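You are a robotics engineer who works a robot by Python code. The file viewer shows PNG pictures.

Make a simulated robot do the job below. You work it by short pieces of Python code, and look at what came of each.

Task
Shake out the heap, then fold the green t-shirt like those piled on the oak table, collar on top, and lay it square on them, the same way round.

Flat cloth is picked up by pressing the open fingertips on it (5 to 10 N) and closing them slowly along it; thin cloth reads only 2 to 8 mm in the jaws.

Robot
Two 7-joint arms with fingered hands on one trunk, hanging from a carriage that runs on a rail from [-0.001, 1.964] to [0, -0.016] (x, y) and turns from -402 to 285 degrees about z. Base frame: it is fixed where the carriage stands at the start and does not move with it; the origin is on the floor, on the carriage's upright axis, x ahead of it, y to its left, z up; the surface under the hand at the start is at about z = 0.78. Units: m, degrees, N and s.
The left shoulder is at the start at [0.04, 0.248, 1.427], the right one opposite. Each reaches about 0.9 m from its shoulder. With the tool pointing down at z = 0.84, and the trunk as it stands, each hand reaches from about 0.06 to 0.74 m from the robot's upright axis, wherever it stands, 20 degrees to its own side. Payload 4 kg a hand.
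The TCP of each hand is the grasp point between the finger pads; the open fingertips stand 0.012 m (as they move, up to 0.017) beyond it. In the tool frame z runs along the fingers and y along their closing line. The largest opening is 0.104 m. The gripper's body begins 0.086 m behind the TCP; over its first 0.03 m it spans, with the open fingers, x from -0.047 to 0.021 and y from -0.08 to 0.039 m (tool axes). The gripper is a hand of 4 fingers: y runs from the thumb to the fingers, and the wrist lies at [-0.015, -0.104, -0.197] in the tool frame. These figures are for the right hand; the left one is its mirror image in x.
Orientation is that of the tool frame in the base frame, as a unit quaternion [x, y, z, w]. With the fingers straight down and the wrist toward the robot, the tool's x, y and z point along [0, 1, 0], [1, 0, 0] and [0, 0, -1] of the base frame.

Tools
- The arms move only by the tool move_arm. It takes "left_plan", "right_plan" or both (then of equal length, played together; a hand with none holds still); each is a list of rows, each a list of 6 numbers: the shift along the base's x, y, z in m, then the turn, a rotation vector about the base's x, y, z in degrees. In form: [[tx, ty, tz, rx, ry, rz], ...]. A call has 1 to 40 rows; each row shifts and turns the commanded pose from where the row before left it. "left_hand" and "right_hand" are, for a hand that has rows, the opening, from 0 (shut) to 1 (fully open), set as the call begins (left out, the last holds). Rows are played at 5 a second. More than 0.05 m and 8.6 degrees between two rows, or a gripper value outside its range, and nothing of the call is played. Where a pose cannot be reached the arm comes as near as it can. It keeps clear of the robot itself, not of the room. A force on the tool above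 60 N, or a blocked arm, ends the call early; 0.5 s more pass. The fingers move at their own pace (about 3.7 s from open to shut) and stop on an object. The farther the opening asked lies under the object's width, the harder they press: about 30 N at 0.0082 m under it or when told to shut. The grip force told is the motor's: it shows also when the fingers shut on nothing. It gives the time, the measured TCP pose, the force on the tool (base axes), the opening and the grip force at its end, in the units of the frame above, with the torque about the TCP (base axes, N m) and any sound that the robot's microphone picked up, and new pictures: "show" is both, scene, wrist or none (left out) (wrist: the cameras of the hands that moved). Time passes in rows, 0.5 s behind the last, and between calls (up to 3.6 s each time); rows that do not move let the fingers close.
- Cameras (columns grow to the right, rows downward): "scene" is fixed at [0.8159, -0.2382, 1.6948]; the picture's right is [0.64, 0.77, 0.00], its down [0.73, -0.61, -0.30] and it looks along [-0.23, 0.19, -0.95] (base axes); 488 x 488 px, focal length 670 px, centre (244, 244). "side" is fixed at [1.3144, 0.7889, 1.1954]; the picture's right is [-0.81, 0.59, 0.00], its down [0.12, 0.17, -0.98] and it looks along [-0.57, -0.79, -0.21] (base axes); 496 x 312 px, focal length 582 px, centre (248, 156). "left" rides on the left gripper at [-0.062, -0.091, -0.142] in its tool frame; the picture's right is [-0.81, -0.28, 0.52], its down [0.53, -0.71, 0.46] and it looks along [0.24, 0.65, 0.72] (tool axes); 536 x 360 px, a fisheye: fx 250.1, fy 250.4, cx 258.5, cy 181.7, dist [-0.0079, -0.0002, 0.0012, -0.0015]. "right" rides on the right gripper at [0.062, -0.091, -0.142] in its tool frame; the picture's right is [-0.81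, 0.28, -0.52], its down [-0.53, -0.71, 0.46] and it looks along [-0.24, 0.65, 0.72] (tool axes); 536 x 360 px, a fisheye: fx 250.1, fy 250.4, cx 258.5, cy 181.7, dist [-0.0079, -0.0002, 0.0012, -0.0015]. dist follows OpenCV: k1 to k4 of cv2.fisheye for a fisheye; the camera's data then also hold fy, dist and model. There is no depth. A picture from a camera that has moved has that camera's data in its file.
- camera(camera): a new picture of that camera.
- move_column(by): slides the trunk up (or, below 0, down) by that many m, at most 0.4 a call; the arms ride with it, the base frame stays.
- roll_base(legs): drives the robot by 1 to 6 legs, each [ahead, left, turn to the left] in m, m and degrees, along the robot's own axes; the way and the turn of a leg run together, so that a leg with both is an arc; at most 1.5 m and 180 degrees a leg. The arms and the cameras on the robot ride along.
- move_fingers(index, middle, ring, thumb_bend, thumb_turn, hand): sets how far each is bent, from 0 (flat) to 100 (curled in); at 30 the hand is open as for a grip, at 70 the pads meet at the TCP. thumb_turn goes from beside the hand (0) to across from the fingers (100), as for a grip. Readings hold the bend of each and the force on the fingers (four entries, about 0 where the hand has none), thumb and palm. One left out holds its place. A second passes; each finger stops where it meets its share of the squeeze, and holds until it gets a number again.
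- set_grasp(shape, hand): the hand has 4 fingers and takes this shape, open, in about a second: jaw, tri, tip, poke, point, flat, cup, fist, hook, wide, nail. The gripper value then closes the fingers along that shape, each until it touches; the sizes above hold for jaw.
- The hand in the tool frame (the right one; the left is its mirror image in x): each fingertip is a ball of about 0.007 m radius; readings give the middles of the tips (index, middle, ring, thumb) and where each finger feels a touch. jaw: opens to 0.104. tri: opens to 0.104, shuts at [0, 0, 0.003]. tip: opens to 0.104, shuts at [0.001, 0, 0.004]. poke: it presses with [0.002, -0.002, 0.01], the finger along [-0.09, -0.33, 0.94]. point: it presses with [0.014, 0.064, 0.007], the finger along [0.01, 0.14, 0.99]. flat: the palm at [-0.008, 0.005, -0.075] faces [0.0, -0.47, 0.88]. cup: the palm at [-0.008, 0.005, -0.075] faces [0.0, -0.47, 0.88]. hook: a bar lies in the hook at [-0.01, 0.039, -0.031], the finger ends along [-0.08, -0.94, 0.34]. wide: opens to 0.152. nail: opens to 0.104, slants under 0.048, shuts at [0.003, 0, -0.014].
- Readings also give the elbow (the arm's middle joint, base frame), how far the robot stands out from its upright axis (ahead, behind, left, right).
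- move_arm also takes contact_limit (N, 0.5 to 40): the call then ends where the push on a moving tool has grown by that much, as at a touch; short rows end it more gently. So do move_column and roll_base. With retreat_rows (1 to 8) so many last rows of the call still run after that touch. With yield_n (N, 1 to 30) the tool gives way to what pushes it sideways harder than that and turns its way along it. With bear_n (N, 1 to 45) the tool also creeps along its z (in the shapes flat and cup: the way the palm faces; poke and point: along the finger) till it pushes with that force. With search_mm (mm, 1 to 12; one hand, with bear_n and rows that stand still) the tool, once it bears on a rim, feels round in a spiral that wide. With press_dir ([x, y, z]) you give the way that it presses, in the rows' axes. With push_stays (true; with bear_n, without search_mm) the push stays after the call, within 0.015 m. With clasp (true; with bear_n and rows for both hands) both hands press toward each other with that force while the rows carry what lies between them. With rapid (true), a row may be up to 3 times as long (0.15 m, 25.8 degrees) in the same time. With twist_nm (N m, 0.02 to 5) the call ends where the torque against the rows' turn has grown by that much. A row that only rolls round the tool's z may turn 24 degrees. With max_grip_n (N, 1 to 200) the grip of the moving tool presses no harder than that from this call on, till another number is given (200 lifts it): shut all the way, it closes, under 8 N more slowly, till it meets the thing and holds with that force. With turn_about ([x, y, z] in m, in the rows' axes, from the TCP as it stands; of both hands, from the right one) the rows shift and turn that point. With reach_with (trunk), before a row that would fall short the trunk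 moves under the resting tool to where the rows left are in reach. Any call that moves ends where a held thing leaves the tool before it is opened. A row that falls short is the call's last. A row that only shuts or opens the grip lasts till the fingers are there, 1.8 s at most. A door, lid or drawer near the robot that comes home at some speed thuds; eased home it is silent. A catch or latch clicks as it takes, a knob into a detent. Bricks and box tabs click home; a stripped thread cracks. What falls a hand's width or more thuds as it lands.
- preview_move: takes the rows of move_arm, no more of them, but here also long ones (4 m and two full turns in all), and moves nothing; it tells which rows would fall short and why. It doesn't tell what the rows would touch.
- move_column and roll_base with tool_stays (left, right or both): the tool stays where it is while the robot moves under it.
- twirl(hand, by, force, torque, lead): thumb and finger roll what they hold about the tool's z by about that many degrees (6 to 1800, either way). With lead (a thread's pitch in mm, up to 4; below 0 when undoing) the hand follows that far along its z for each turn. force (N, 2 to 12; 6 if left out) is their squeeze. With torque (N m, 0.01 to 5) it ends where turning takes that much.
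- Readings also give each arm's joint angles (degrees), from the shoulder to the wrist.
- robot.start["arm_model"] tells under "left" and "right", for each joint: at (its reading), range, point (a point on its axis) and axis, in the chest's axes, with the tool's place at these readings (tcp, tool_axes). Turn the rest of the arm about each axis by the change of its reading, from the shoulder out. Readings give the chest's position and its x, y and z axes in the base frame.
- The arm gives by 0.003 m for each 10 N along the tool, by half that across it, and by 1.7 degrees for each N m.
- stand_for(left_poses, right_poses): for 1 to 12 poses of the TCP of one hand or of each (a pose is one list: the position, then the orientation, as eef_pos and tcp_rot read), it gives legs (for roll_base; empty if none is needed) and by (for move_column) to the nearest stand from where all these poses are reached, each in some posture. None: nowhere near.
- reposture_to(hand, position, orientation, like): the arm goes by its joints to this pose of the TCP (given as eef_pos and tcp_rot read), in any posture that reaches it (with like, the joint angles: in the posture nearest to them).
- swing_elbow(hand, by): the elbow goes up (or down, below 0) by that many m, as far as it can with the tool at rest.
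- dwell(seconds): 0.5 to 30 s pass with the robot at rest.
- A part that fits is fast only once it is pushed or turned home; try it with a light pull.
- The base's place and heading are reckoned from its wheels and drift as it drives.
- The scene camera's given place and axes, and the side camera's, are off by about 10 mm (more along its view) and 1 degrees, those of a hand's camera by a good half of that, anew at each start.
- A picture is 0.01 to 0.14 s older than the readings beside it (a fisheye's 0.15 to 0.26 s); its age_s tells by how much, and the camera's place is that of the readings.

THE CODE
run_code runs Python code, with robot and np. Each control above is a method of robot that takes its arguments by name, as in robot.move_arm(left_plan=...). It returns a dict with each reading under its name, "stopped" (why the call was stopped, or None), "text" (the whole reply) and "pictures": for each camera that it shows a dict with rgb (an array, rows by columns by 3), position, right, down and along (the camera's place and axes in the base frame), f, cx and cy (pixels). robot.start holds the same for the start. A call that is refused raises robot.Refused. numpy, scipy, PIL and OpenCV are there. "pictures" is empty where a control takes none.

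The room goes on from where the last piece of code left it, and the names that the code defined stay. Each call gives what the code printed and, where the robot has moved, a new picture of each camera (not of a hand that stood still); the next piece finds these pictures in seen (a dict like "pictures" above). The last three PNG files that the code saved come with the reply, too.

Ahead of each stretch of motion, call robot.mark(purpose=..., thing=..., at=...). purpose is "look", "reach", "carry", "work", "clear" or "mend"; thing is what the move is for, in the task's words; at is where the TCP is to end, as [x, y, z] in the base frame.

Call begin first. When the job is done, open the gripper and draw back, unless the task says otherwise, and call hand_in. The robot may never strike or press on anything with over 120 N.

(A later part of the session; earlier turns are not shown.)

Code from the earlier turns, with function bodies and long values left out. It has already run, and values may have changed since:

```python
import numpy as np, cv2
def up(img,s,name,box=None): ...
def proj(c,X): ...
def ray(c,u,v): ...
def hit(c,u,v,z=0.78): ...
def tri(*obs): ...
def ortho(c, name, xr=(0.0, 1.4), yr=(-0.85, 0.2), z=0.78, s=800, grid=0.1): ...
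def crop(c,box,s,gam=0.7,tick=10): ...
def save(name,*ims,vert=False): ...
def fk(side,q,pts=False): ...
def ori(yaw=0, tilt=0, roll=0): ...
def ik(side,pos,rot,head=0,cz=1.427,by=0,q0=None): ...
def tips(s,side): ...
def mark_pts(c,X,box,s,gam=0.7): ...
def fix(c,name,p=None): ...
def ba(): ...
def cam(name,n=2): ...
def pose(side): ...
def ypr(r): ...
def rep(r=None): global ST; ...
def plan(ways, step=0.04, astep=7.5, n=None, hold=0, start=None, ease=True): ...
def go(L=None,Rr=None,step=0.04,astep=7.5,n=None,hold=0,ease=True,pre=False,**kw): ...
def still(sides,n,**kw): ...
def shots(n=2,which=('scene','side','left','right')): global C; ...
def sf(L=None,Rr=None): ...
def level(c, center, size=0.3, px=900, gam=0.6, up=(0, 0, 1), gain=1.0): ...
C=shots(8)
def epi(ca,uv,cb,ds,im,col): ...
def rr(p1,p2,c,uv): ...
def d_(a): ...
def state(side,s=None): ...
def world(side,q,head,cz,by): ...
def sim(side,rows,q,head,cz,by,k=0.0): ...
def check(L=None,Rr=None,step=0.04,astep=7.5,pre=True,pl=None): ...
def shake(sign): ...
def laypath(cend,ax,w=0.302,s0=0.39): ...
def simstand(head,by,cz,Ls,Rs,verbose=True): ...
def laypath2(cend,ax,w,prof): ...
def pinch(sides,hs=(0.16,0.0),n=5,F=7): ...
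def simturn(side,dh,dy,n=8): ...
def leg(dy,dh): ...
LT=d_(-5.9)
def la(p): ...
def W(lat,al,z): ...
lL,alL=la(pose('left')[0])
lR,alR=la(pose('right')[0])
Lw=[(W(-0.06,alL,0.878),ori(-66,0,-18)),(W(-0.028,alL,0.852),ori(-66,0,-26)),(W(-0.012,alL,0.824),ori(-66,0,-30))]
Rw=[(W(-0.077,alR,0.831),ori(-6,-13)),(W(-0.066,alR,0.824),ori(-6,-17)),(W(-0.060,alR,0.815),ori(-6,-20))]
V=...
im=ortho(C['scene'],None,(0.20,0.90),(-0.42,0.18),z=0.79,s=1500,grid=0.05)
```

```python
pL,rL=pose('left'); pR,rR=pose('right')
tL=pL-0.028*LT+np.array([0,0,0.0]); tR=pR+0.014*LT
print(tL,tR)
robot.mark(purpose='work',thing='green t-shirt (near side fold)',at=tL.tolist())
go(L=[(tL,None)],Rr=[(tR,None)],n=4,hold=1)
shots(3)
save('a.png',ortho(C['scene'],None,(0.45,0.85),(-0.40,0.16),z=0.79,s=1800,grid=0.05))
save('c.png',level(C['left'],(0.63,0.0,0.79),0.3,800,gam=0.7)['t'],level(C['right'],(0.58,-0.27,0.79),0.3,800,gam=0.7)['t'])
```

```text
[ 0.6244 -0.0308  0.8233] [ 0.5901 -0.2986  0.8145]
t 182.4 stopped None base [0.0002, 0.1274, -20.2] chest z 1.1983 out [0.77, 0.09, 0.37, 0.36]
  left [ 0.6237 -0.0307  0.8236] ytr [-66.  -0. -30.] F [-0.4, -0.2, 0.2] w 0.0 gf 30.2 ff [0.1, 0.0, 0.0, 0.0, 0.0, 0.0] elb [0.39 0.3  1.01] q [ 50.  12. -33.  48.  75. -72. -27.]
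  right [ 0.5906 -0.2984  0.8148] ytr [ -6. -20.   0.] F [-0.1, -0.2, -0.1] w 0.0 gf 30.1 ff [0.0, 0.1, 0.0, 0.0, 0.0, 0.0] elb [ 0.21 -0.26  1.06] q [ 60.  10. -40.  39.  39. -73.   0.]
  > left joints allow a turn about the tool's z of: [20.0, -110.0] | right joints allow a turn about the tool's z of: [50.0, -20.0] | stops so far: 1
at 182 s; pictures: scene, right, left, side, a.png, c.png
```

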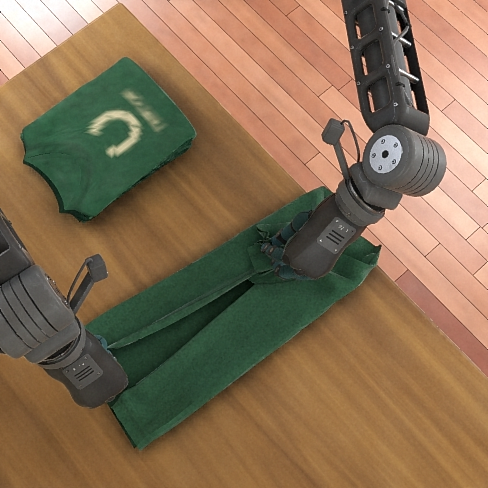

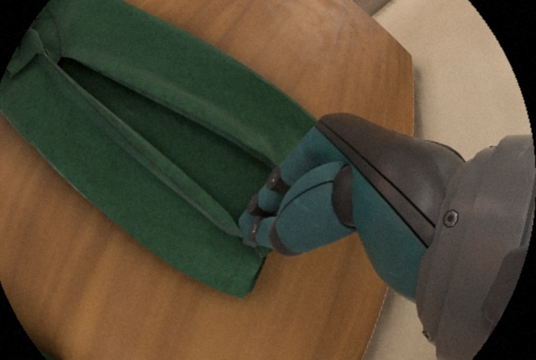

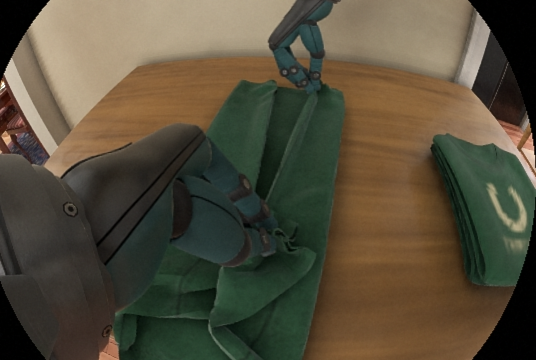

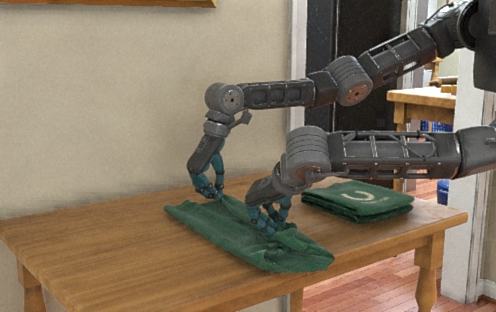

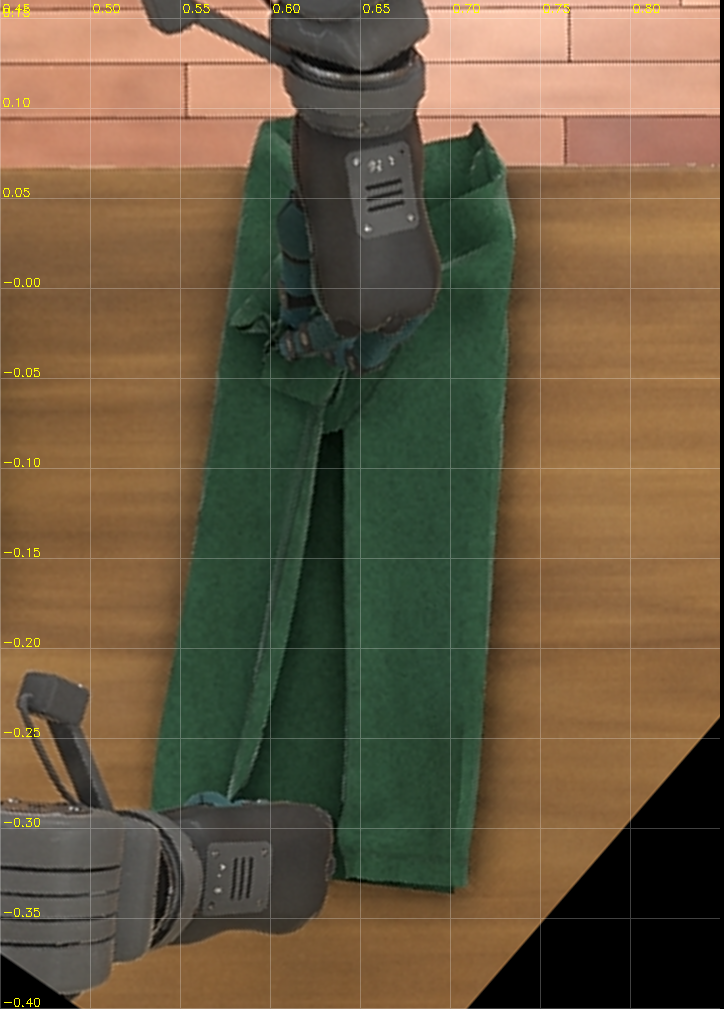

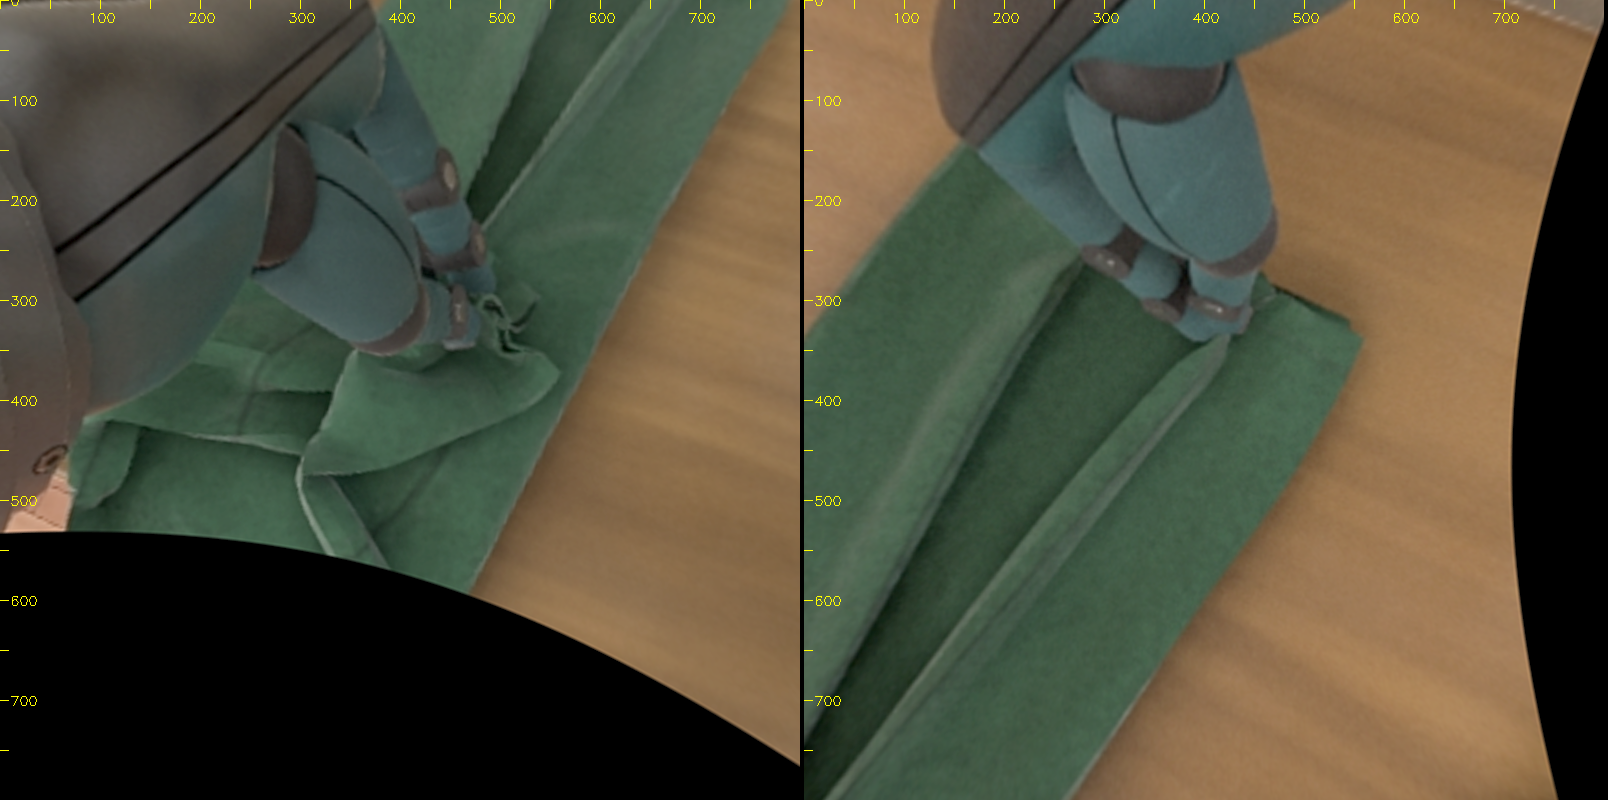

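```python
qL0=state('left')[0]; qR0=state('right')[0]
def test(keysL,keysR,head,cz,by,show=True):
    worst=0; out=[]
    for s,keys,q in (('left',keysL,qL0),('right',keysR,qR0)):
        for p,r in keys:
            e,a,q,el=ik(s,p,r,head,cz,by,q); out.append((s,p,e,a,q,el)); worst=max(worst,e+a*0.002)
    if show:
        for o in out: print('  ',o[0],np.round(o[1],2),o[2],o[3],o[4],o[5])
    return worst,min(o[4][3] for o in out),min(o[5][1] for o in out if o[0]=='right'),max(abs(o[4][5]) for o in out)
KL=[((0.715,0.075,0.79),ori(-85,25,0)),((0.715,0.0,0.95),ori(-80,10,0)),((0.715,-0.22,0.81),ori(-70,0,0))]
KR=[((0.60,0.085,0.79),ori(65,-25,0)),((0.585,0.0,0.95),ori(65,-10,0)),((0.575,-0.22,0.81),ori(65,0,0))]
for head in (-30,-20,-10):
  for by in (0.0,0.07,0.13,0.2):
    for cz in (1.10,1.2):
        print(head,by,cz,np.round(test(KL,KR,head,cz,by,False),3))
```

```text
-30 0.0 1.1 [ 0.112 45.    -0.38  90.   ]
-30 0.0 1.2 [ 0.123 31.    -0.33  81.   ]
-30 0.07 1.1 [ 0.079 35.    -0.32  86.   ]
-30 0.07 1.2 [ 0.091 11.    -0.24  78.   ]
-30 0.13 1.1 [ 0.055 10.    -0.23  82.   ]
-30 0.13 1.2 [ 0.068 10.    -0.21  75.   ]
-30 0.2 1.1 [ 0.056 10.    -0.17  81.   ]
-30 0.2 1.2 [ 0.076 10.    -0.16  75.   ]
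-20 0.0 1.1 [ 0.066 30.    -0.43  87.   ]
-20 0.0 1.2 [ 0.078 10.    -0.4   80.   ]
-20 0.07 1.1 [ 0.034 10.    -0.38  83.   ]
-20 0.07 1.2 [ 0.048 10.    -0.35  76.   ]
-20 0.13 1.1 [ 0.053 10.    -0.32  79.   ]
-20 0.13 1.2 [ 0.073 10.    -0.29  72.   ]
-20 0.2 1.1 [  0.094  10.     -0.21  101.   ]
-20 0.2 1.2 [ 0.116 10.    -0.19  75.   ]
-10 0.0 1.1 [ 0.026 10.    -0.47  84.   ]
-10 0.0 1.2 [ 0.045 10.    -0.45  78.   ]
-10 0.07 1.1 [  0.059  11.     -0.33  100.   ]
-10 0.07 1.2 [ 0.079 10.    -0.39  73.   ]
-10 0.13 1.1 [  0.091  16.     -0.29  101.   ]
-10 0.13 1.2 [ 0.112 10.    -0.28  94.   ]
-10 0.2 1.1 [  0.137  10.     -0.25  102.   ]
-10 0.2 1.2 [ 0.158 10.    -0.23  94.   ]
at 182 s; pictures: none, as the robot has not moved
```

```python
for head,by,cz in ((-20,0.127,1.12),(-10,0.10,1.12),(0,0.1,1.12),(0,0.2,1.12)):
    print('stand',head,by,cz)
    for yaw in (-90,-75,-60,-45):
        print('  L',yaw,[(t,ro,)+ (lambda o:(o[0],int(o[2][3])))(ik('left',(0.715,0.07,0.79),ori(yaw,t,ro),head,cz,by,qL0)) for t in (0,25) for ro in (0,15)])
    for yaw in (75,60,45,20,0,-30,-45):
        print('  R',yaw,[(t,ro,)+ (lambda o:(o[0],int(o[2][3])))(ik('right',(0.60,0.085,0.79),ori(yaw,t,ro),head,cz,by,qR0)) for t in (-25,0,20) for ro in (0,-15)])
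```

```text
stand -20 0.127 1.12
  L -90 [(0, 0, 0.0, 47), (0, 15, 0.0, 67), (25, 0, 0.0, 46), (25, 15, 0.0, 67)]
  L -75 [(0, 0, 0.0, 59), (0, 15, 0.0, 74), (25, 0, 0.0, 65), (25, 15, 0.0, 79)]
  L -60 [(0, 0, 0.0, 67), (0, 15, 0.0, 78), (25, 0, 0.0, 78), (25, 15, 0.0, 87)]
  L -45 [(0, 0, 0.0, 74), (0, 15, 0.0, 79), (25, 0, 0.0, 87), (25, 15, 0.0, 92)]
  R 75 [(-25, 0, 0.011, 29), (-25, -15, 0.0, 43), (0, 0, 0.0, 40), (0, -15, 0.0, 62), (20, 0, 0.0, 46), (20, -15, 0.0, 66)]
  R 60 [(-25, 0, 0.009, 29), (-25, -15, 0.0, 41), (0, 0, 0.0, 53), (0, -15, 0.0, 68), (20, 0, 0.0, 63), (20, -15, 0.0, 76)]
  R 45 [(-25, 0, 0.007, 29), (-25, -15, 0.0, 37), (0, 0, 0.0, 62), (0, -15, 0.0, 71), (20, 0, 0.0, 75), (20, -15, 0.0, 82)]
  R 20 [(-25, 0, 0.004, 30), (-25, -15, 0.007, 38), (0, 0, 0.0, 69), (0, -15, 0.0, 70), (20, 0, 0.0, 84), (20, -15, 0.0, 84)]
  R 0 [(-25, 0, 0.002, 31), (-25, -15, 0.013, 38), (0, 0, 0.0, 70), (0, -15, 0.0, 63), (20, 0, 0.0, 83), (20, -15, 0.0, 76)]
  R -30 [(-25, 0, 0.001, 32), (-25, -15, 0.021, 36), (0, 0, 0.0, 60), (0, -15, 0.007, 48), (20, 0, 0.0, 68), (20, -15, 0.004, 54)]
  R -45 [(-25, 0, 0.002, 33), (-25, -15, 0.024, 35), (0, 0, 0.0, 51), (0, -15, 0.02, 47), (20, 0, 0.001, 54), (20, -15, 0.023, 54)]
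stand -10 0.1 1.12
  L -90 [(0, 0, 0.001, 11), (0, 15, 0.0, 53), (25, 0, 0.002, 11), (25, 15, 0.0, 52)]
  L -75 [(0, 0, 0.0, 41), (0, 15, 0.0, 62), (25, 0, 0.0, 50), (25, 15, 0.0, 68)]
  L -60 [(0, 0, 0.0, 54), (0, 15, 0.0, 67), (25, 0, 0.0, 66), (25, 15, 0.0, 78)]
  L -45 [(0, 0, 0.0, 61), (0, 15, 0.0, 69), (25, 0, 0.0, 77), (25, 15, 0.0, 83)]
  R 75 [(-25, 0, 0.0, 35), (-25, -15, 0.0, 58), (0, 0, 0.0, 58), (0, -15, 0.0, 74), (20, 0, 0.0, 64), (20, -15, 0.0, 78)]
  R 60 [(-25, 0, 0.0, 39), (-25, -15, 0.0, 56), (0, 0, 0.0, 68), (0, -15, 0.0, 79), (20, 0, 0.0, 76), (20, -15, 0.0, 87)]
  R 45 [(-25, 0, 0.0, 42), (-25, -15, 0.0, 53), (0, 0, 0.0, 74), (0, -15, 0.0, 81), (20, 0, 0.0, 85), (20, -15, 0.0, 91)]
  R 20 [(-25, 0, 0.0, 46), (-25, -15, 0.0, 46), (0, 0, 0.0, 79), (0, -15, 0.0, 78), (20, 0, 0.0, 92), (20, -15, 0.0, 91)]
  R 0 [(-25, 0, 0.0, 49), (-25, -15, 0.0, 37), (0, 0, 0.0, 79), (0, -15, 0.0, 71), (20, 0, 0.0, 90), (20, -15, 0.0, 83)]
  R -30 [(-25, 0, 0.0, 50), (-25, -15, 0.003, 26), (0, 0, 0.0, 69), (0, -15, 0.0, 52), (20, 0, 0.0, 74), (20, -15, 0.0, 58)]
  R -45 [(-25, 0, 0.0, 50), (-25, -15, 0.006, 25), (0, 0, 0.0, 61), (0, -15, 0.002, 38), (20, 0, 0.0, 61), (20, -15, 0.008, 46)]
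stand 0 0.1 1.12
  L -90 [(0, 0, 0.021, 10), (0, 15, 0.0, 22), (25, 0, 0.021, 10), (25, 15, 0.0, 21)]
  L -75 [(0, 0, 0.009, 10), (0, 15, 0.0, 41), (25, 0, 0.001, 11), (25, 15, 0.0, 51)]
  L -60 [(0, 0, 0.0, 24), (0, 15, 0.0, 49), (25, 0, 0.0, 49), (25, 15, 0.0, 64)]
  L -45 [(0, 0, 0.0, 41), (0, 15, 0.0, 52), (25, 0, 0.0, 63), (25, 15, 0.0, 70)]
  R 75 [(-25, 0, 0.0, 58), (-25, -15, 0.0, 73), (0, 0, 0.0, 74), (0, -15, 0.0, 86), (20, 0, 0.0, 78), (20, -15, 0.0, 90)]
  R 60 [(-25, 0, 0.0, 60), (-25, -15, 0.0, 71), (0, 0, 0.0, 81), (0, -15, 0.0, 90), (20, 0, 0.0, 88), (20, -15, 0.0, 97)]
  R 45 [(-25, 0, 0.0, 62), (-25, -15, 0.0, 69), (0, 0, 0.0, 86), (0, -15, 0.0, 92), (20, 0, 0.0, 96), (20, -15, 0.0, 101)]
  R 20 [(-25, 0, 0.0, 65), (-25, -15, 0.0, 64), (0, 0, 0.0, 91), (0, -15, 0.0, 90), (20, 0, 0.0, 101), (20, -15, 0.0, 100)]
  R 0 [(-25, 0, 0.0, 66), (-25, -15, 0.0, 58), (0, 0, 0.0, 90), (0, -15, 0.0, 83), (20, 0, 0.0, 99), (20, -15, 0.0, 92)]
  R -30 [(-25, 0, 0.0, 67), (-25, -15, 0.0, 50), (0, 0, 0.0, 81), (0, -15, 0.0, 67), (20, 0, 0.0, 85), (20, -15, 0.0, 71)]
  R -45 [(-25, 0, 0.0, 67), (-25, -15, 0.0, 46), (0, 0, 0.0, 74), (0, -15, 0.0, 56), (20, 0, 0.0, 74), (20, -15, 0.0, 55)]
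stand 0 0.2 1.12
  L -90 [(0, 0, 0.037, 10), (0, 15, 0.016, 10), (25, 0, 0.033, 10), (25, 15, 0.011, 10)]
  L -75 [(0, 0, 0.026, 10), (0, 15, 0.006, 11), (25, 0, 0.013, 10), (25, 15, 0.0, 36)]
  L -60 [(0, 0, 0.015, 10), (0, 15, 0.001, 14), (25, 0, 0.0, 32), (25, 15, 0.0, 51)]
  L -45 [(0, 0, 0.007, 11), (0, 15, 0.0, 19), (25, 0, 0.0, 49), (25, 15, 0.0, 56)]
  R 75 [(-25, 0, 0.0, 69), (-25, -15, 0.0, 83), (0, 0, 0.0, 78), (0, -15, 0.0, 91), (20, 0, 0.0, 79), (20, -15, 0.0, 92)]
  R 60 [(-25, 0, 0.0, 70), (-25, -15, 0.0, 82), (0, 0, 0.0, 85), (0, -15, 0.0, 96), (20, 0, 0.0, 90), (20, -15, 0.0, 100)]
  R 45 [(-25, 0, 0.0, 72), (-25, -15, 0.0, 80), (0, 0, 0.0, 91), (0, -15, 0.0, 99), (20, 0, 0.0, 99), (20, -15, 0.0, 106)]
  R 20 [(-25, 0, 0.0, 74), (-25, -15, 0.0, 76), (0, 0, 0.0, 97), (0, -15, 0.0, 99), (20, 0, 0.0, 107), (20, -15, 0.0, 108)]
  R 0 [(-25, 0, 0.0, 76), (-25, -15, 0.0, 72), (0, 0, 0.0, 98), (0, -15, 0.0, 94), (20, 0, 0.0, 108), (20, -15, 0.0, 103)]
  R -30 [(-25, 0, 0.0, 77), (-25, -15, 0.0, 65), (0, 0, 0.0, 93), (0, -15, 0.0, 82), (20, 0, 0.0, 98), (20, -15, 0.0, 87)]
  R -45 [(-25, 0, 0.0, 77), (-25, -15, 0.0, 62), (0, 0, 0.0, 87), (0, -15, 0.0, 74), (20, 0, 0.0, 89), (20, -15, 0.0, 75)]
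at 182 s; pictures: none, as the robot has not moved
```

```python
KL=[((0.715,0.075,0.79),ori(-80,25,12)),((0.685,0.12,0.93),ori(-75,15,12)),((0.685,0.0,0.96),ori(-70,5,12)),((0.685,-0.18,0.81),ori(-65,-5,12))]
KR=[((0.60,0.09,0.79),ori(65,-25,-15)),((0.565,0.13,0.93),ori(65,-15,-15)),((0.56,0.0,0.96),ori(65,-5,-15)),((0.555,-0.18,0.81),ori(65,5,-12))]
for head in (-25,-20,-15,-10):
  for by in (0.02,0.06,0.10,0.127):
    for cz in (1.12,):
        print(head,by,cz,np.round(test(KL,KR,head,cz,by,False),3))
test(KL,KR,-18,1.12,0.10)
```

```text
-25 0.02 1.12 [ 0.068 53.    -0.43  85.   ]
-25 0.06 1.12 [ 0.046 50.    -0.4   84.   ]
-25 0.1 1.12 [ 0.027 44.    -0.36  82.   ]
-25 0.127 1.12 [ 0.016 32.    -0.34  81.   ]
-20 0.02 1.12 [ 0.045 49.    -0.45  83.   ]
-20 0.06 1.12 [ 0.024 44.    -0.41  81.   ]
-20 0.1 1.12 [ 0.006 28.    -0.38  80.   ]
-20 0.127 1.12 [ 0.008 11.    -0.29  88.   ]
-15 0.02 1.12 [ 0.022 43.    -0.46  81.   ]
-15 0.06 1.12 [ 0.003 32.    -0.43  80.   ]
-15 0.1 1.12 [ 0.011 11.    -0.31  92.   ]
-15 0.127 1.12 [ 0.026 13.    -0.3   92.   ]
-10 0.02 1.12 [ 0.   34.   -0.47 79.  ]
-10 0.06 1.12 [ 0.008 13.    -0.35  93.   ]
-10 0.1 1.12 [ 0.029 18.    -0.33  92.   ]
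-10 0.127 1.12 [ 0.045 20.    -0.31  93.   ]
   left [0.72 0.08 0.79] 0.0 0.0 [ 34.  26. -19.  72.  79. -55. -67.] [0.34 0.39 0.89]
   left [0.68 0.12 0.93] 0.0 0.0 [ 41.  36. -19.  93.  68. -71. -37.] [0.36 0.44 0.93]
   left [0.68 0.   0.96] 0.0 0.0 [ 58.  20. -33.  82.  50. -79. -22.] [0.41 0.33 0.98]
   left [ 0.68 -0.18  0.81] 0.0 0.1 [ 75. -18. -43.  13.  40. -52. -26.] [0.36 0.12 1.06]
   right [0.6  0.09 0.79] 0.0 0.0 [ 69. -20. -71.  40.  52. -74. -34.] [ 0.27 -0.1   1.02]
   right [0.56 0.13 0.93] 0.0 0.0 [ 73. -13. -63.  65.  55. -84. -21.] [ 0.28 -0.15  1.04]
   right [0.56 0.   0.96] 0.0 0.0 [ 67.   8. -53.  86.  61. -84. -26.] [ 0.24 -0.26  1.01]
   right [ 0.56 -0.18  0.81] 0.0 0.0 [ 46.  27. -41.  83.  73. -69. -56.] [ 0.14 -0.34  0.93]
at 182 s; pictures: none, as the robot has not moved
```

```python
pL,rL=pose('left'); pR,rR=pose('right'); Z=np.array([0,0,1.])
robot.mark(purpose='clear',thing='green t-shirt (near side fold)',at=(pR+0.045*LT).tolist())
go(L=[(pL+0.014*LT-0.003*Z,ori(-66,0,-22))],Rr=[(pR+0.004*LT-0.002*Z,ori(-6,0,0))],n=4,hold=0,ease=False,left_hand=0.25,right_hand=0.2)
pL,rL=pose('left'); pR,rR=pose('right')
go(L=[(pL+0.01*LT+0.012*Z,ori(-66,0,-16)),(pL+0.018*LT+0.04*Z,ori(-68,3,-10))],Rr=[(pR+0.036*LT+0.001*Z,ori(-6,12,0)),(pR+0.042*LT+0.035*Z,ori(-3,12,0))],step=0.015,astep=6)
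shots(3)
save('a.png',ortho(C['scene'],None,(0.45,0.85),(-0.40,0.16),z=0.79,s=1800,grid=0.05))
save('c.png',level(C['left'],(0.64,0.0,0.79),0.3,800,gam=0.7)['t'],level(C['right'],(0.60,-0.27,0.79),0.3,800,gam=0.7)['t'])
```

```text
t 183.6 stopped None base [0.0002, 0.1274, -20.2] chest z 1.1983 out [0.76, 0.09, 0.38, 0.43]
  left [ 0.638  -0.0328  0.8205] ytr [-66.   0. -22.] F [0.0, 0.0, 0.0] w 0.0273 gf 0.1 ff [0.1, 0.1, 0.1, 0.0, 0.0, 0.0] elb [0.39 0.3  1.01] q [ 50.  12. -36.  51.  70. -68. -27.]
  right [ 0.5939 -0.2992  0.8125] ytr [-6.  0. -0.] F [0.2, 0.1, 0.0] w 0.0242 gf 0.1 ff [0.0, 0.0, 0.1, 0.0, 0.1, 0.1] elb [ 0.14 -0.29  1.  ] q [ 45.  21. -37.  66.  34. -60.   9.]
  > left joints allow a turn about the tool's z of: [20.0, -110.0] | right joints allow a turn about the tool's z of: [90.0, -50.0] | stops so far: 1
t 185.2 stopped None base [0.0002, 0.1274, -20.2] chest z 1.1982 out [0.8, 0.09, 0.4, 0.43]
  left [ 0.6552 -0.0345  0.8607] ytr [-68.   3. -10.] F [-0.8, 0.3, -0.5] w 0.0273 gf 0.0 ff [0.1, 0.1, 0.0, 0.0, 0.1, 0.1] elb [0.39 0.32 1.02] q [ 51.  15. -38.  62.  63. -66. -24.]
  right [ 0.6362 -0.3034  0.8482] ytr [-3. 12. -0.] F [0.2, 0.2, -0.3] w 0.0242 gf 0.1 ff [0.0, 0.0, 0.0, 0.0, 0.1, 0.1] elb [ 0.14 -0.29  1.  ] q [ 46.  21. -36.  66.  35. -48.   5.]
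  > left joints allow a turn about the tool's z of: [30.0, -120.0] | right joints allow a turn about the tool's z of: [100.0, -50.0] | stops so far: 1
at 185 s; pictures: scene, right, left, side, a.png, c.png
```

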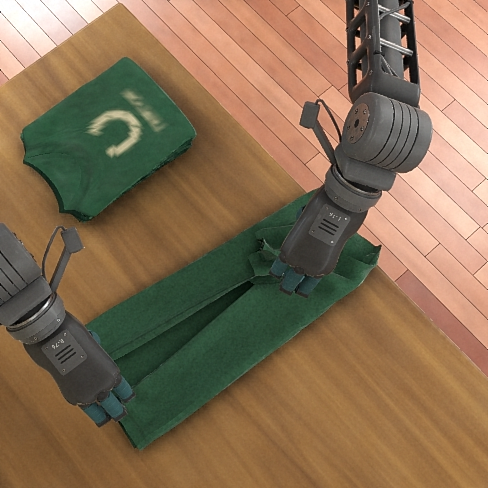

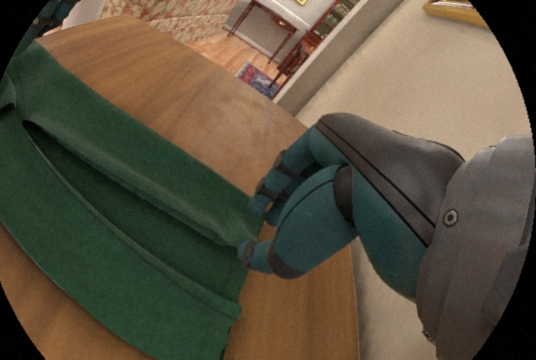

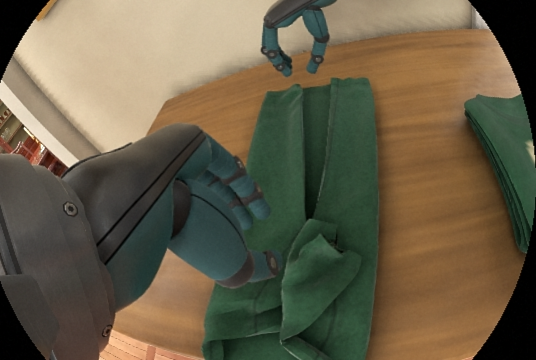

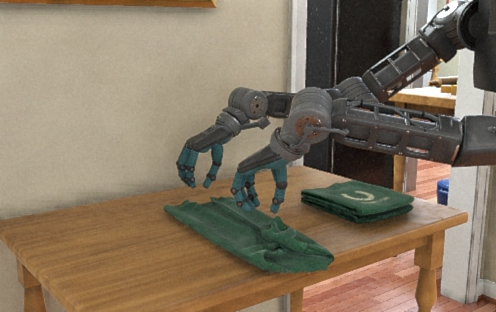

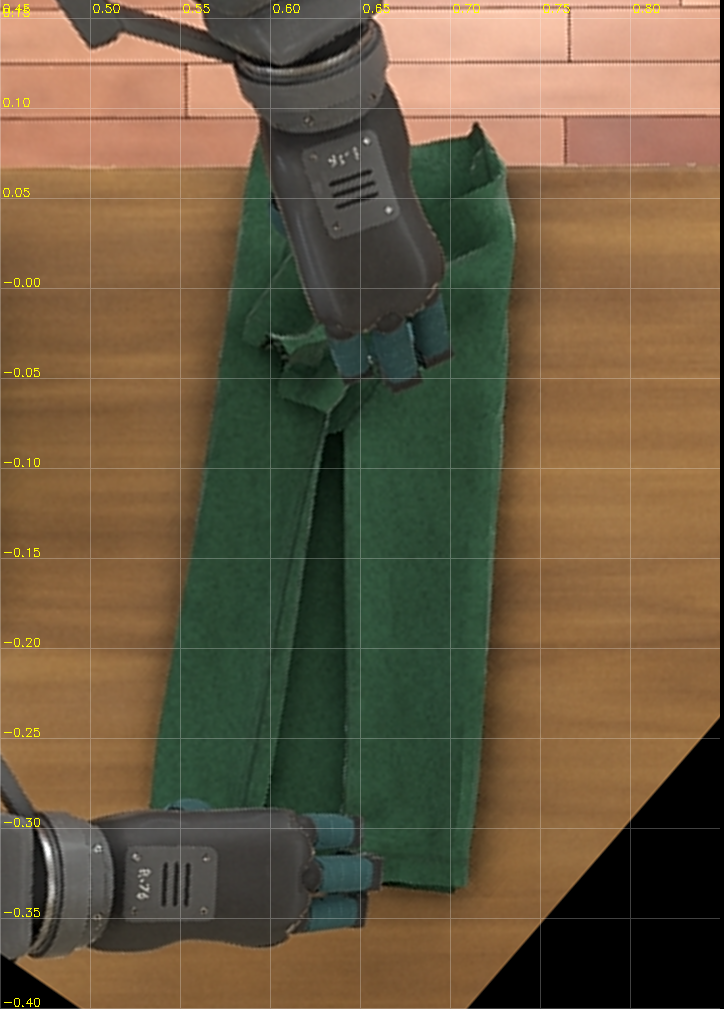

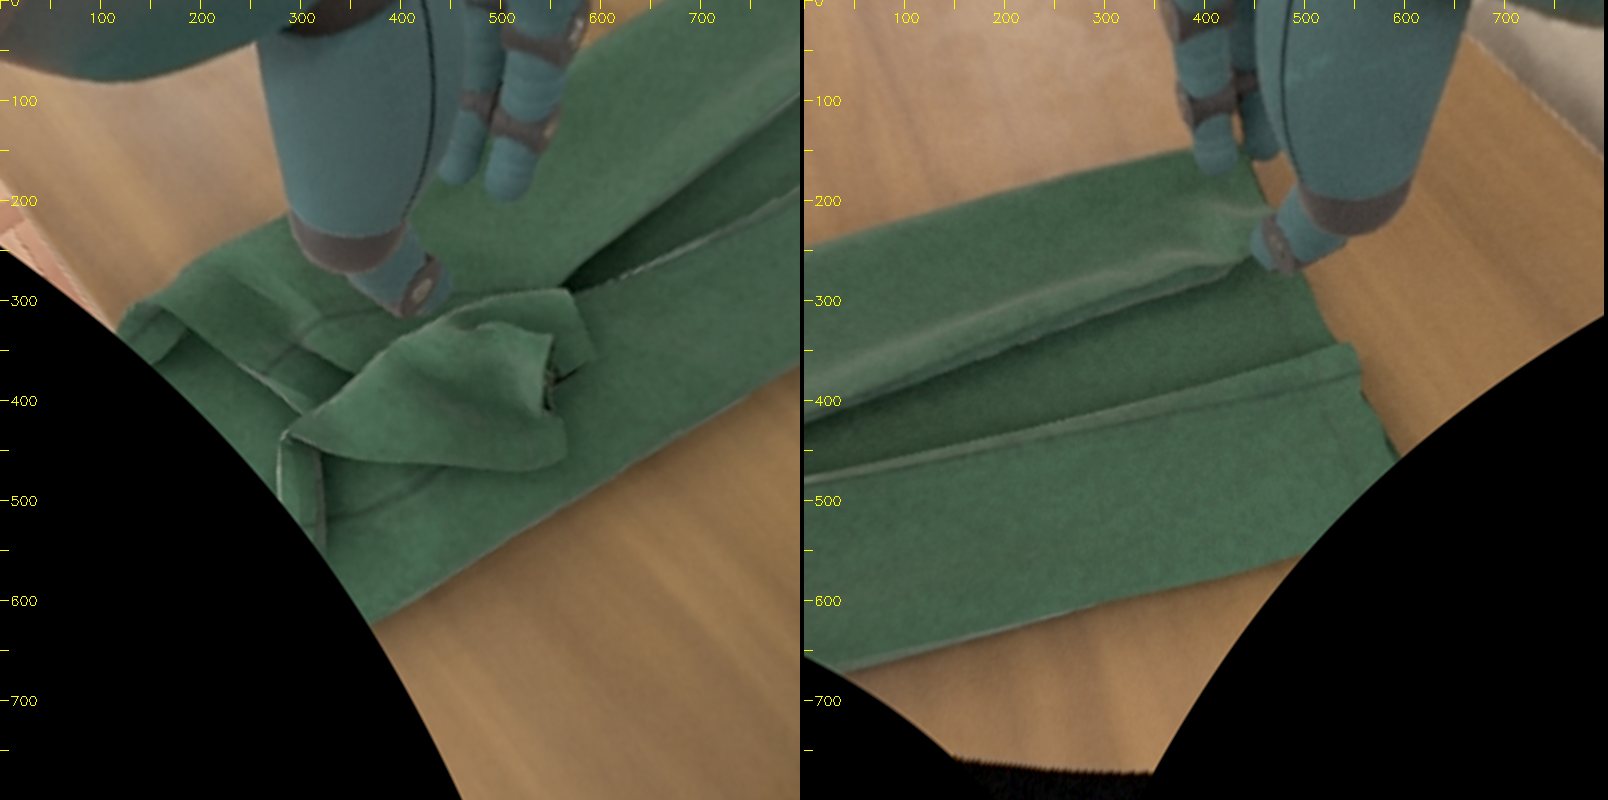

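```python
shots(4)
save('a.png',level(C['side'],(0.65,-0.05,0.79),0.36,1000,gam=0.65,gain=1.2)['t'])
save('b.png',level(C['scene'],(0.64,-0.0,0.79),0.26,900,gam=0.65,gain=1.2,up=(0,1,0))['t'])
save('c.png',ortho(C['left'],None,(0.52,0.78),(-0.15,0.12),z=0.80,s=3000,grid=0.05),ortho(C['right'],None,(0.52,0.78),(-0.15,0.12),z=0.80,s=3000,grid=0.05))
```

```text
at 185 s; pictures: a.png, b.png, c.png
```

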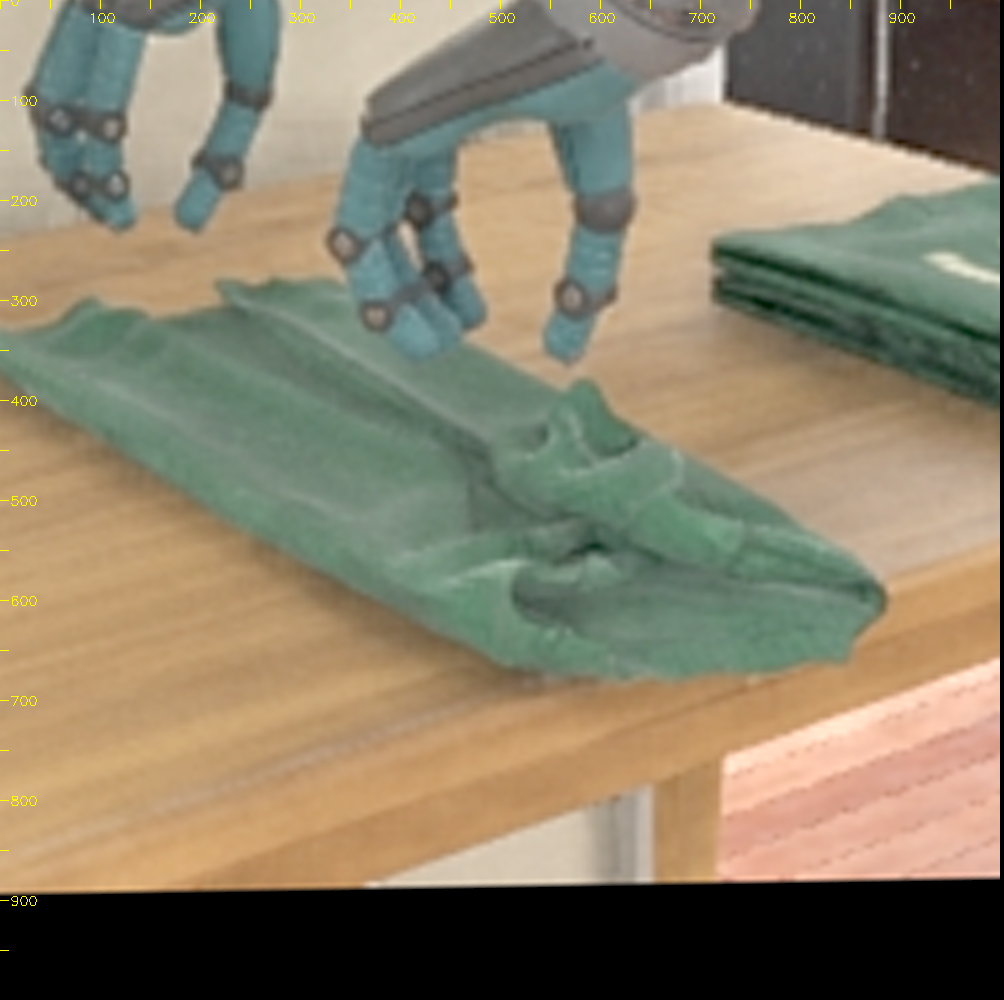

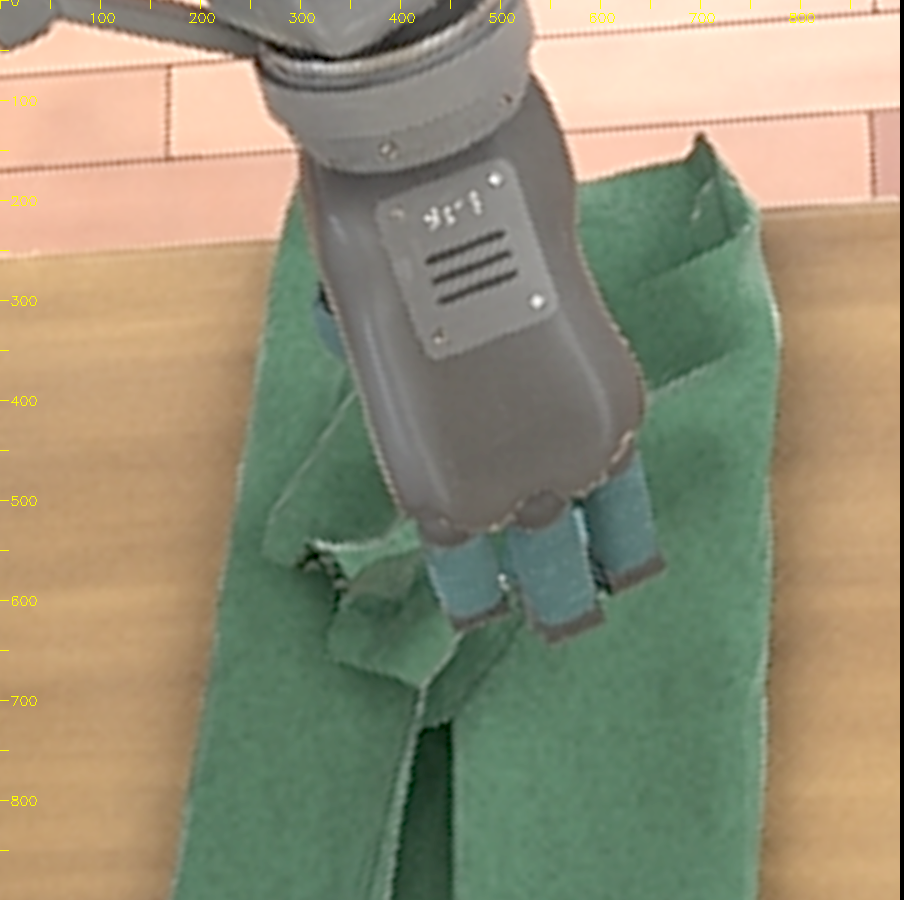

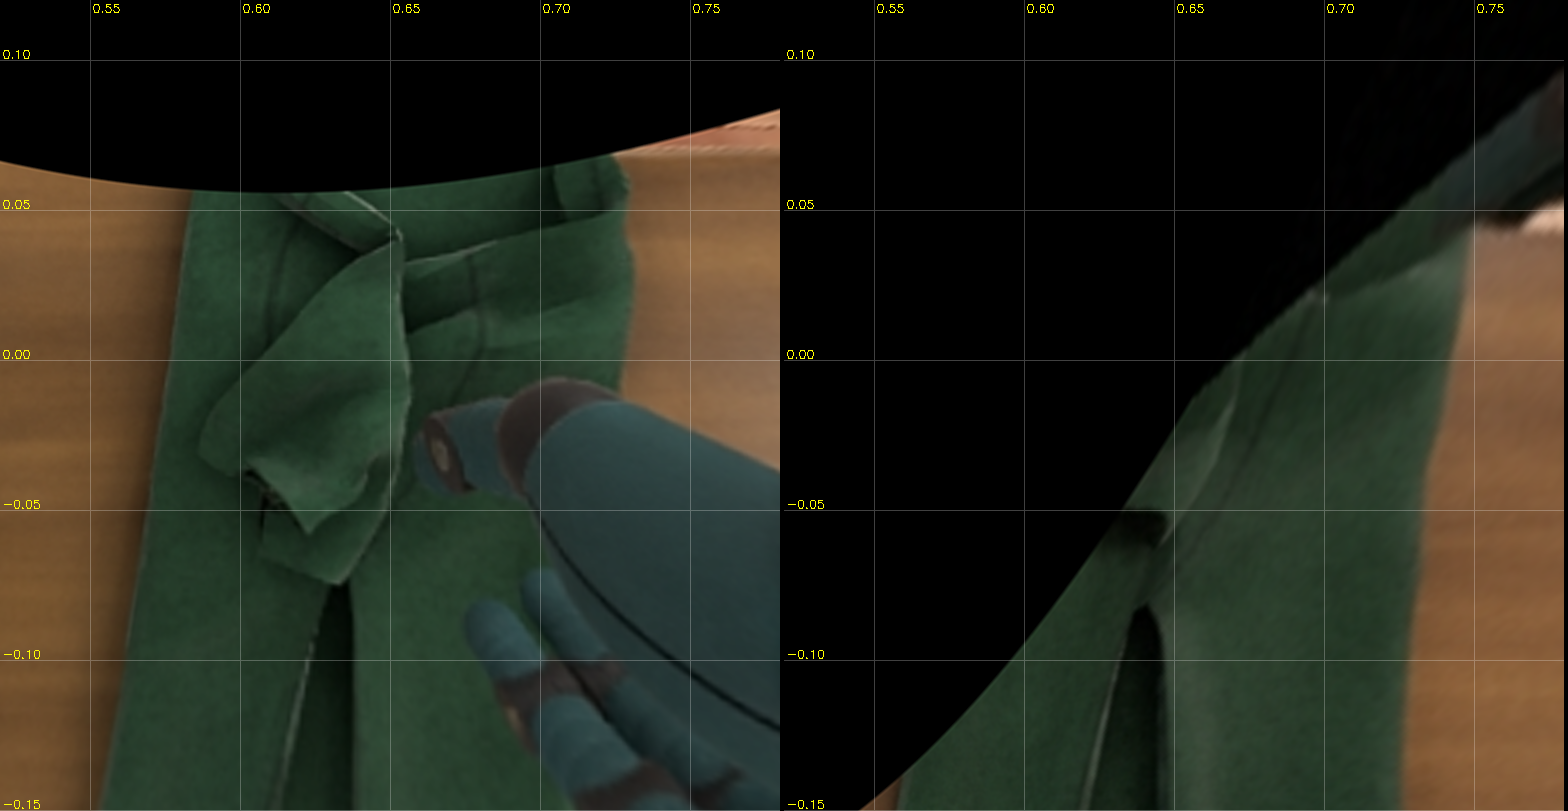

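```python
dz=0.075*Z
def up(K): return [(np.array(p)+dz,r) for p,r in K]
KL=[((0.69,0.08,0.83),ori(-78,25,3)),((0.715,0.14,0.83),ori(-88,40,8)),((0.715,0.076,0.785),ori(-88,40,8))]
KR=[((0.60,-0.15,0.85),ori(30,5,-8)),((0.585,0.07,0.88),ori(65,-15,-15)),((0.605,0.088,0.785),ori(70,-25,-15))]
check(up(KL),up(KR),pre=False)
print(robot.preview_move(**plan({'left':up(KL),'right':up(KR)}))['text'])
KL2=KL+[((0.685,0.11,0.93),ori(-80,30,10)),((0.685,0.0,0.96),ori(-70,15,12)),((0.685,-0.18,0.81),ori(-55,0,12))]
KR2=KR+[((0.57,0.115,0.93),ori(70,-15,-15)),((0.565,0.0,0.96),ori(68,0,-15)),((0.56,-0.18,0.81),ori(65,15,-12))]
check(up(KL2),up(KR2),pre=False)
pl=plan({'left':up(KL2),'right':up(KR2)},0.05,8.5); print(len(pl['left_plan']))
print(robot.preview_move(**pl)['text'])
```

```text
left rows 14 elbow min y 0.337 min z 0.974 | wrist min y 0.111 min z 0.944 | err 0.000 end q [ 37.  21. -13.  55. 101. -64. -90.] elbow [0.36 0.38 0.97]
right rows 14 elbow min y -0.302 min z 1.000 | wrist min y -0.300 min z 1.031 | err 0.003 end q [ 68. -21. -67.  36.  51. -73. -45.] elbow [ 0.26 -0.08  1.1 ]
every row is in reach
left fingertips at the last pose, as now bent (base frame): [[0.711, 0.057, 0.869], [0.728, 0.059, 0.871], [0.743, 0.064, 0.876], [0.716, 0.09, 0.844]]
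right fingertips at the last pose, as now bent (base frame): [[0.606, 0.101, 0.847], [0.621, 0.099, 0.852], [0.637, 0.096, 0.857], [0.599, 0.07, 0.866]]
left rows 30 elbow min y 0.156 min z 0.969 | wrist min y -0.109 min z 0.945 | err 0.000 end q [ 70. -12. -51.  26.  33. -52.  -3.] elbow [0.37 0.16 1.11]
right rows 30 elbow min y -0.303 min z 0.992 | wrist min y -0.306 min z 1.030 | err 0.002 end q [ 43.  23. -33.  75.  80. -69. -69.] elbow [ 0.13 -0.3   0.99]
27
every row is in reach
left fingertips at the last pose, as now bent (base frame): [[0.693, -0.199, 0.88], [0.707, -0.19, 0.884], [0.719, -0.181, 0.891], [0.674, -0.163, 0.882]]
right fingertips at the last pose, as now bent (base frame): [[0.563, -0.163, 0.884], [0.577, -0.169, 0.888], [0.592, -0.177, 0.894], [0.552, -0.197, 0.878]]
at 185 s; pictures: scene, side
```

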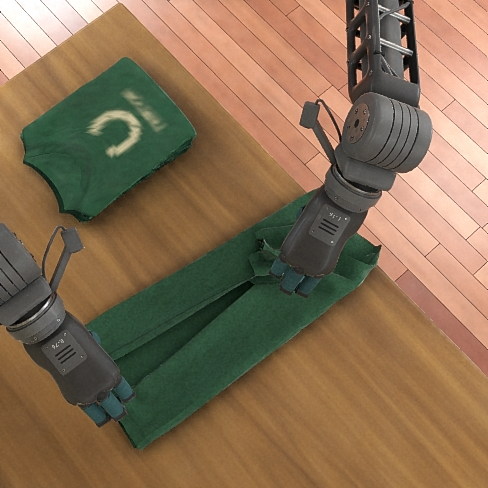

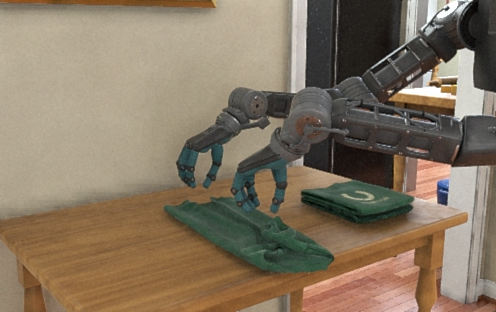

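```python
KL=[((0.69,0.07,0.83),ori(-78,25,3)),((0.715,0.135,0.825),ori(-88,40,8))]
KR=[((0.615,-0.17,0.85),ori(28,5,-8)),((0.595,0.02,0.87),ori(62,-12,-15))]
robot.mark(purpose='reach',thing='green t-shirt (shoulder corners)',at=[0.715,0.135,0.825])
go(up(KL),up(KR),left_hand=0.55,right_hand=0.4)
rep(robot.move_column(by=-0.075))
shots(4)
save('a.png',level(C['left'],(0.66,0.07,0.79),0.24,900,gam=0.65,gain=1.2)['t'],level(C['right'],(0.64,0.07,0.79),0.24,900,gam=0.65,gain=1.2)['t'])
save('b.png',ortho(C['scene'],None,(0.52,0.80),(-0.10,0.16),z=0.785,s=3000,grid=0.05))
save('c.png',level(C['side'],(0.66,0.06,0.79),0.28,900,gam=0.65,gain=1.2)['t'])
```

```text
t 187.9 stopped None base [0.0002, 0.1274, -20.3] chest z 1.1982 out [0.72, 0.09, 0.5, 0.32]
  left [0.7155 0.1343 0.9008] ytr [-88.  40.   8.] F [-0.3, -0.2, 0.1] w 0.0558 gf 0.0 ff [0.1, 0.0, 0.1, 0.0, 0.1, 0.0] elb [0.35 0.42 0.98] q [ 35.  28. -11.  62. 104. -68. -85.]
  right [0.595  0.0201 0.9443] ytr [ 62. -12. -15.] F [-0.2, 0.2, 0.1] w 0.0431 gf 0.1 ff [0.0, 0.0, 0.0, 0.1, 0.1, 0.0] elb [ 0.24 -0.19  1.07] q [ 64.  -1. -58.  68.  53. -79. -33.]
  > left joints allow a turn about the tool's z of: [60.0, -50.0] | right joints allow a turn about the tool's z of: [130.0, -40.0] | stops so far: 1
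t 189.3 stopped None base [0.0002, 0.1274, -20.2] chest z 1.1233 out [0.72, 0.09, 0.5, 0.32]
  left [0.7158 0.135  0.8265] ytr [-88.  40.   8.] F [-0.6, -0.3, 0.0] w 0.0558 gf 0.1 ff [0.1, 0.0, 0.0, 0.0, 0.0, 0.0] elb [0.35 0.42 0.9 ] q [ 34.  29. -11.  62. 104. -67. -86.]
  right [0.5946 0.0193 0.8706] ytr [ 62. -12. -15.] F [0.3, 0.3, -0.3] w 0.0431 gf 0.1 ff [0.0, 0.0, 0.0, 0.1, 0.0, 0.1] elb [ 0.24 -0.2   1.  ] q [ 65.  -0. -58.  69.  54. -78. -32.]
  > stops so far: 1
at 189 s; pictures: scene, right, left, side, a.png, b.png, c.png
```

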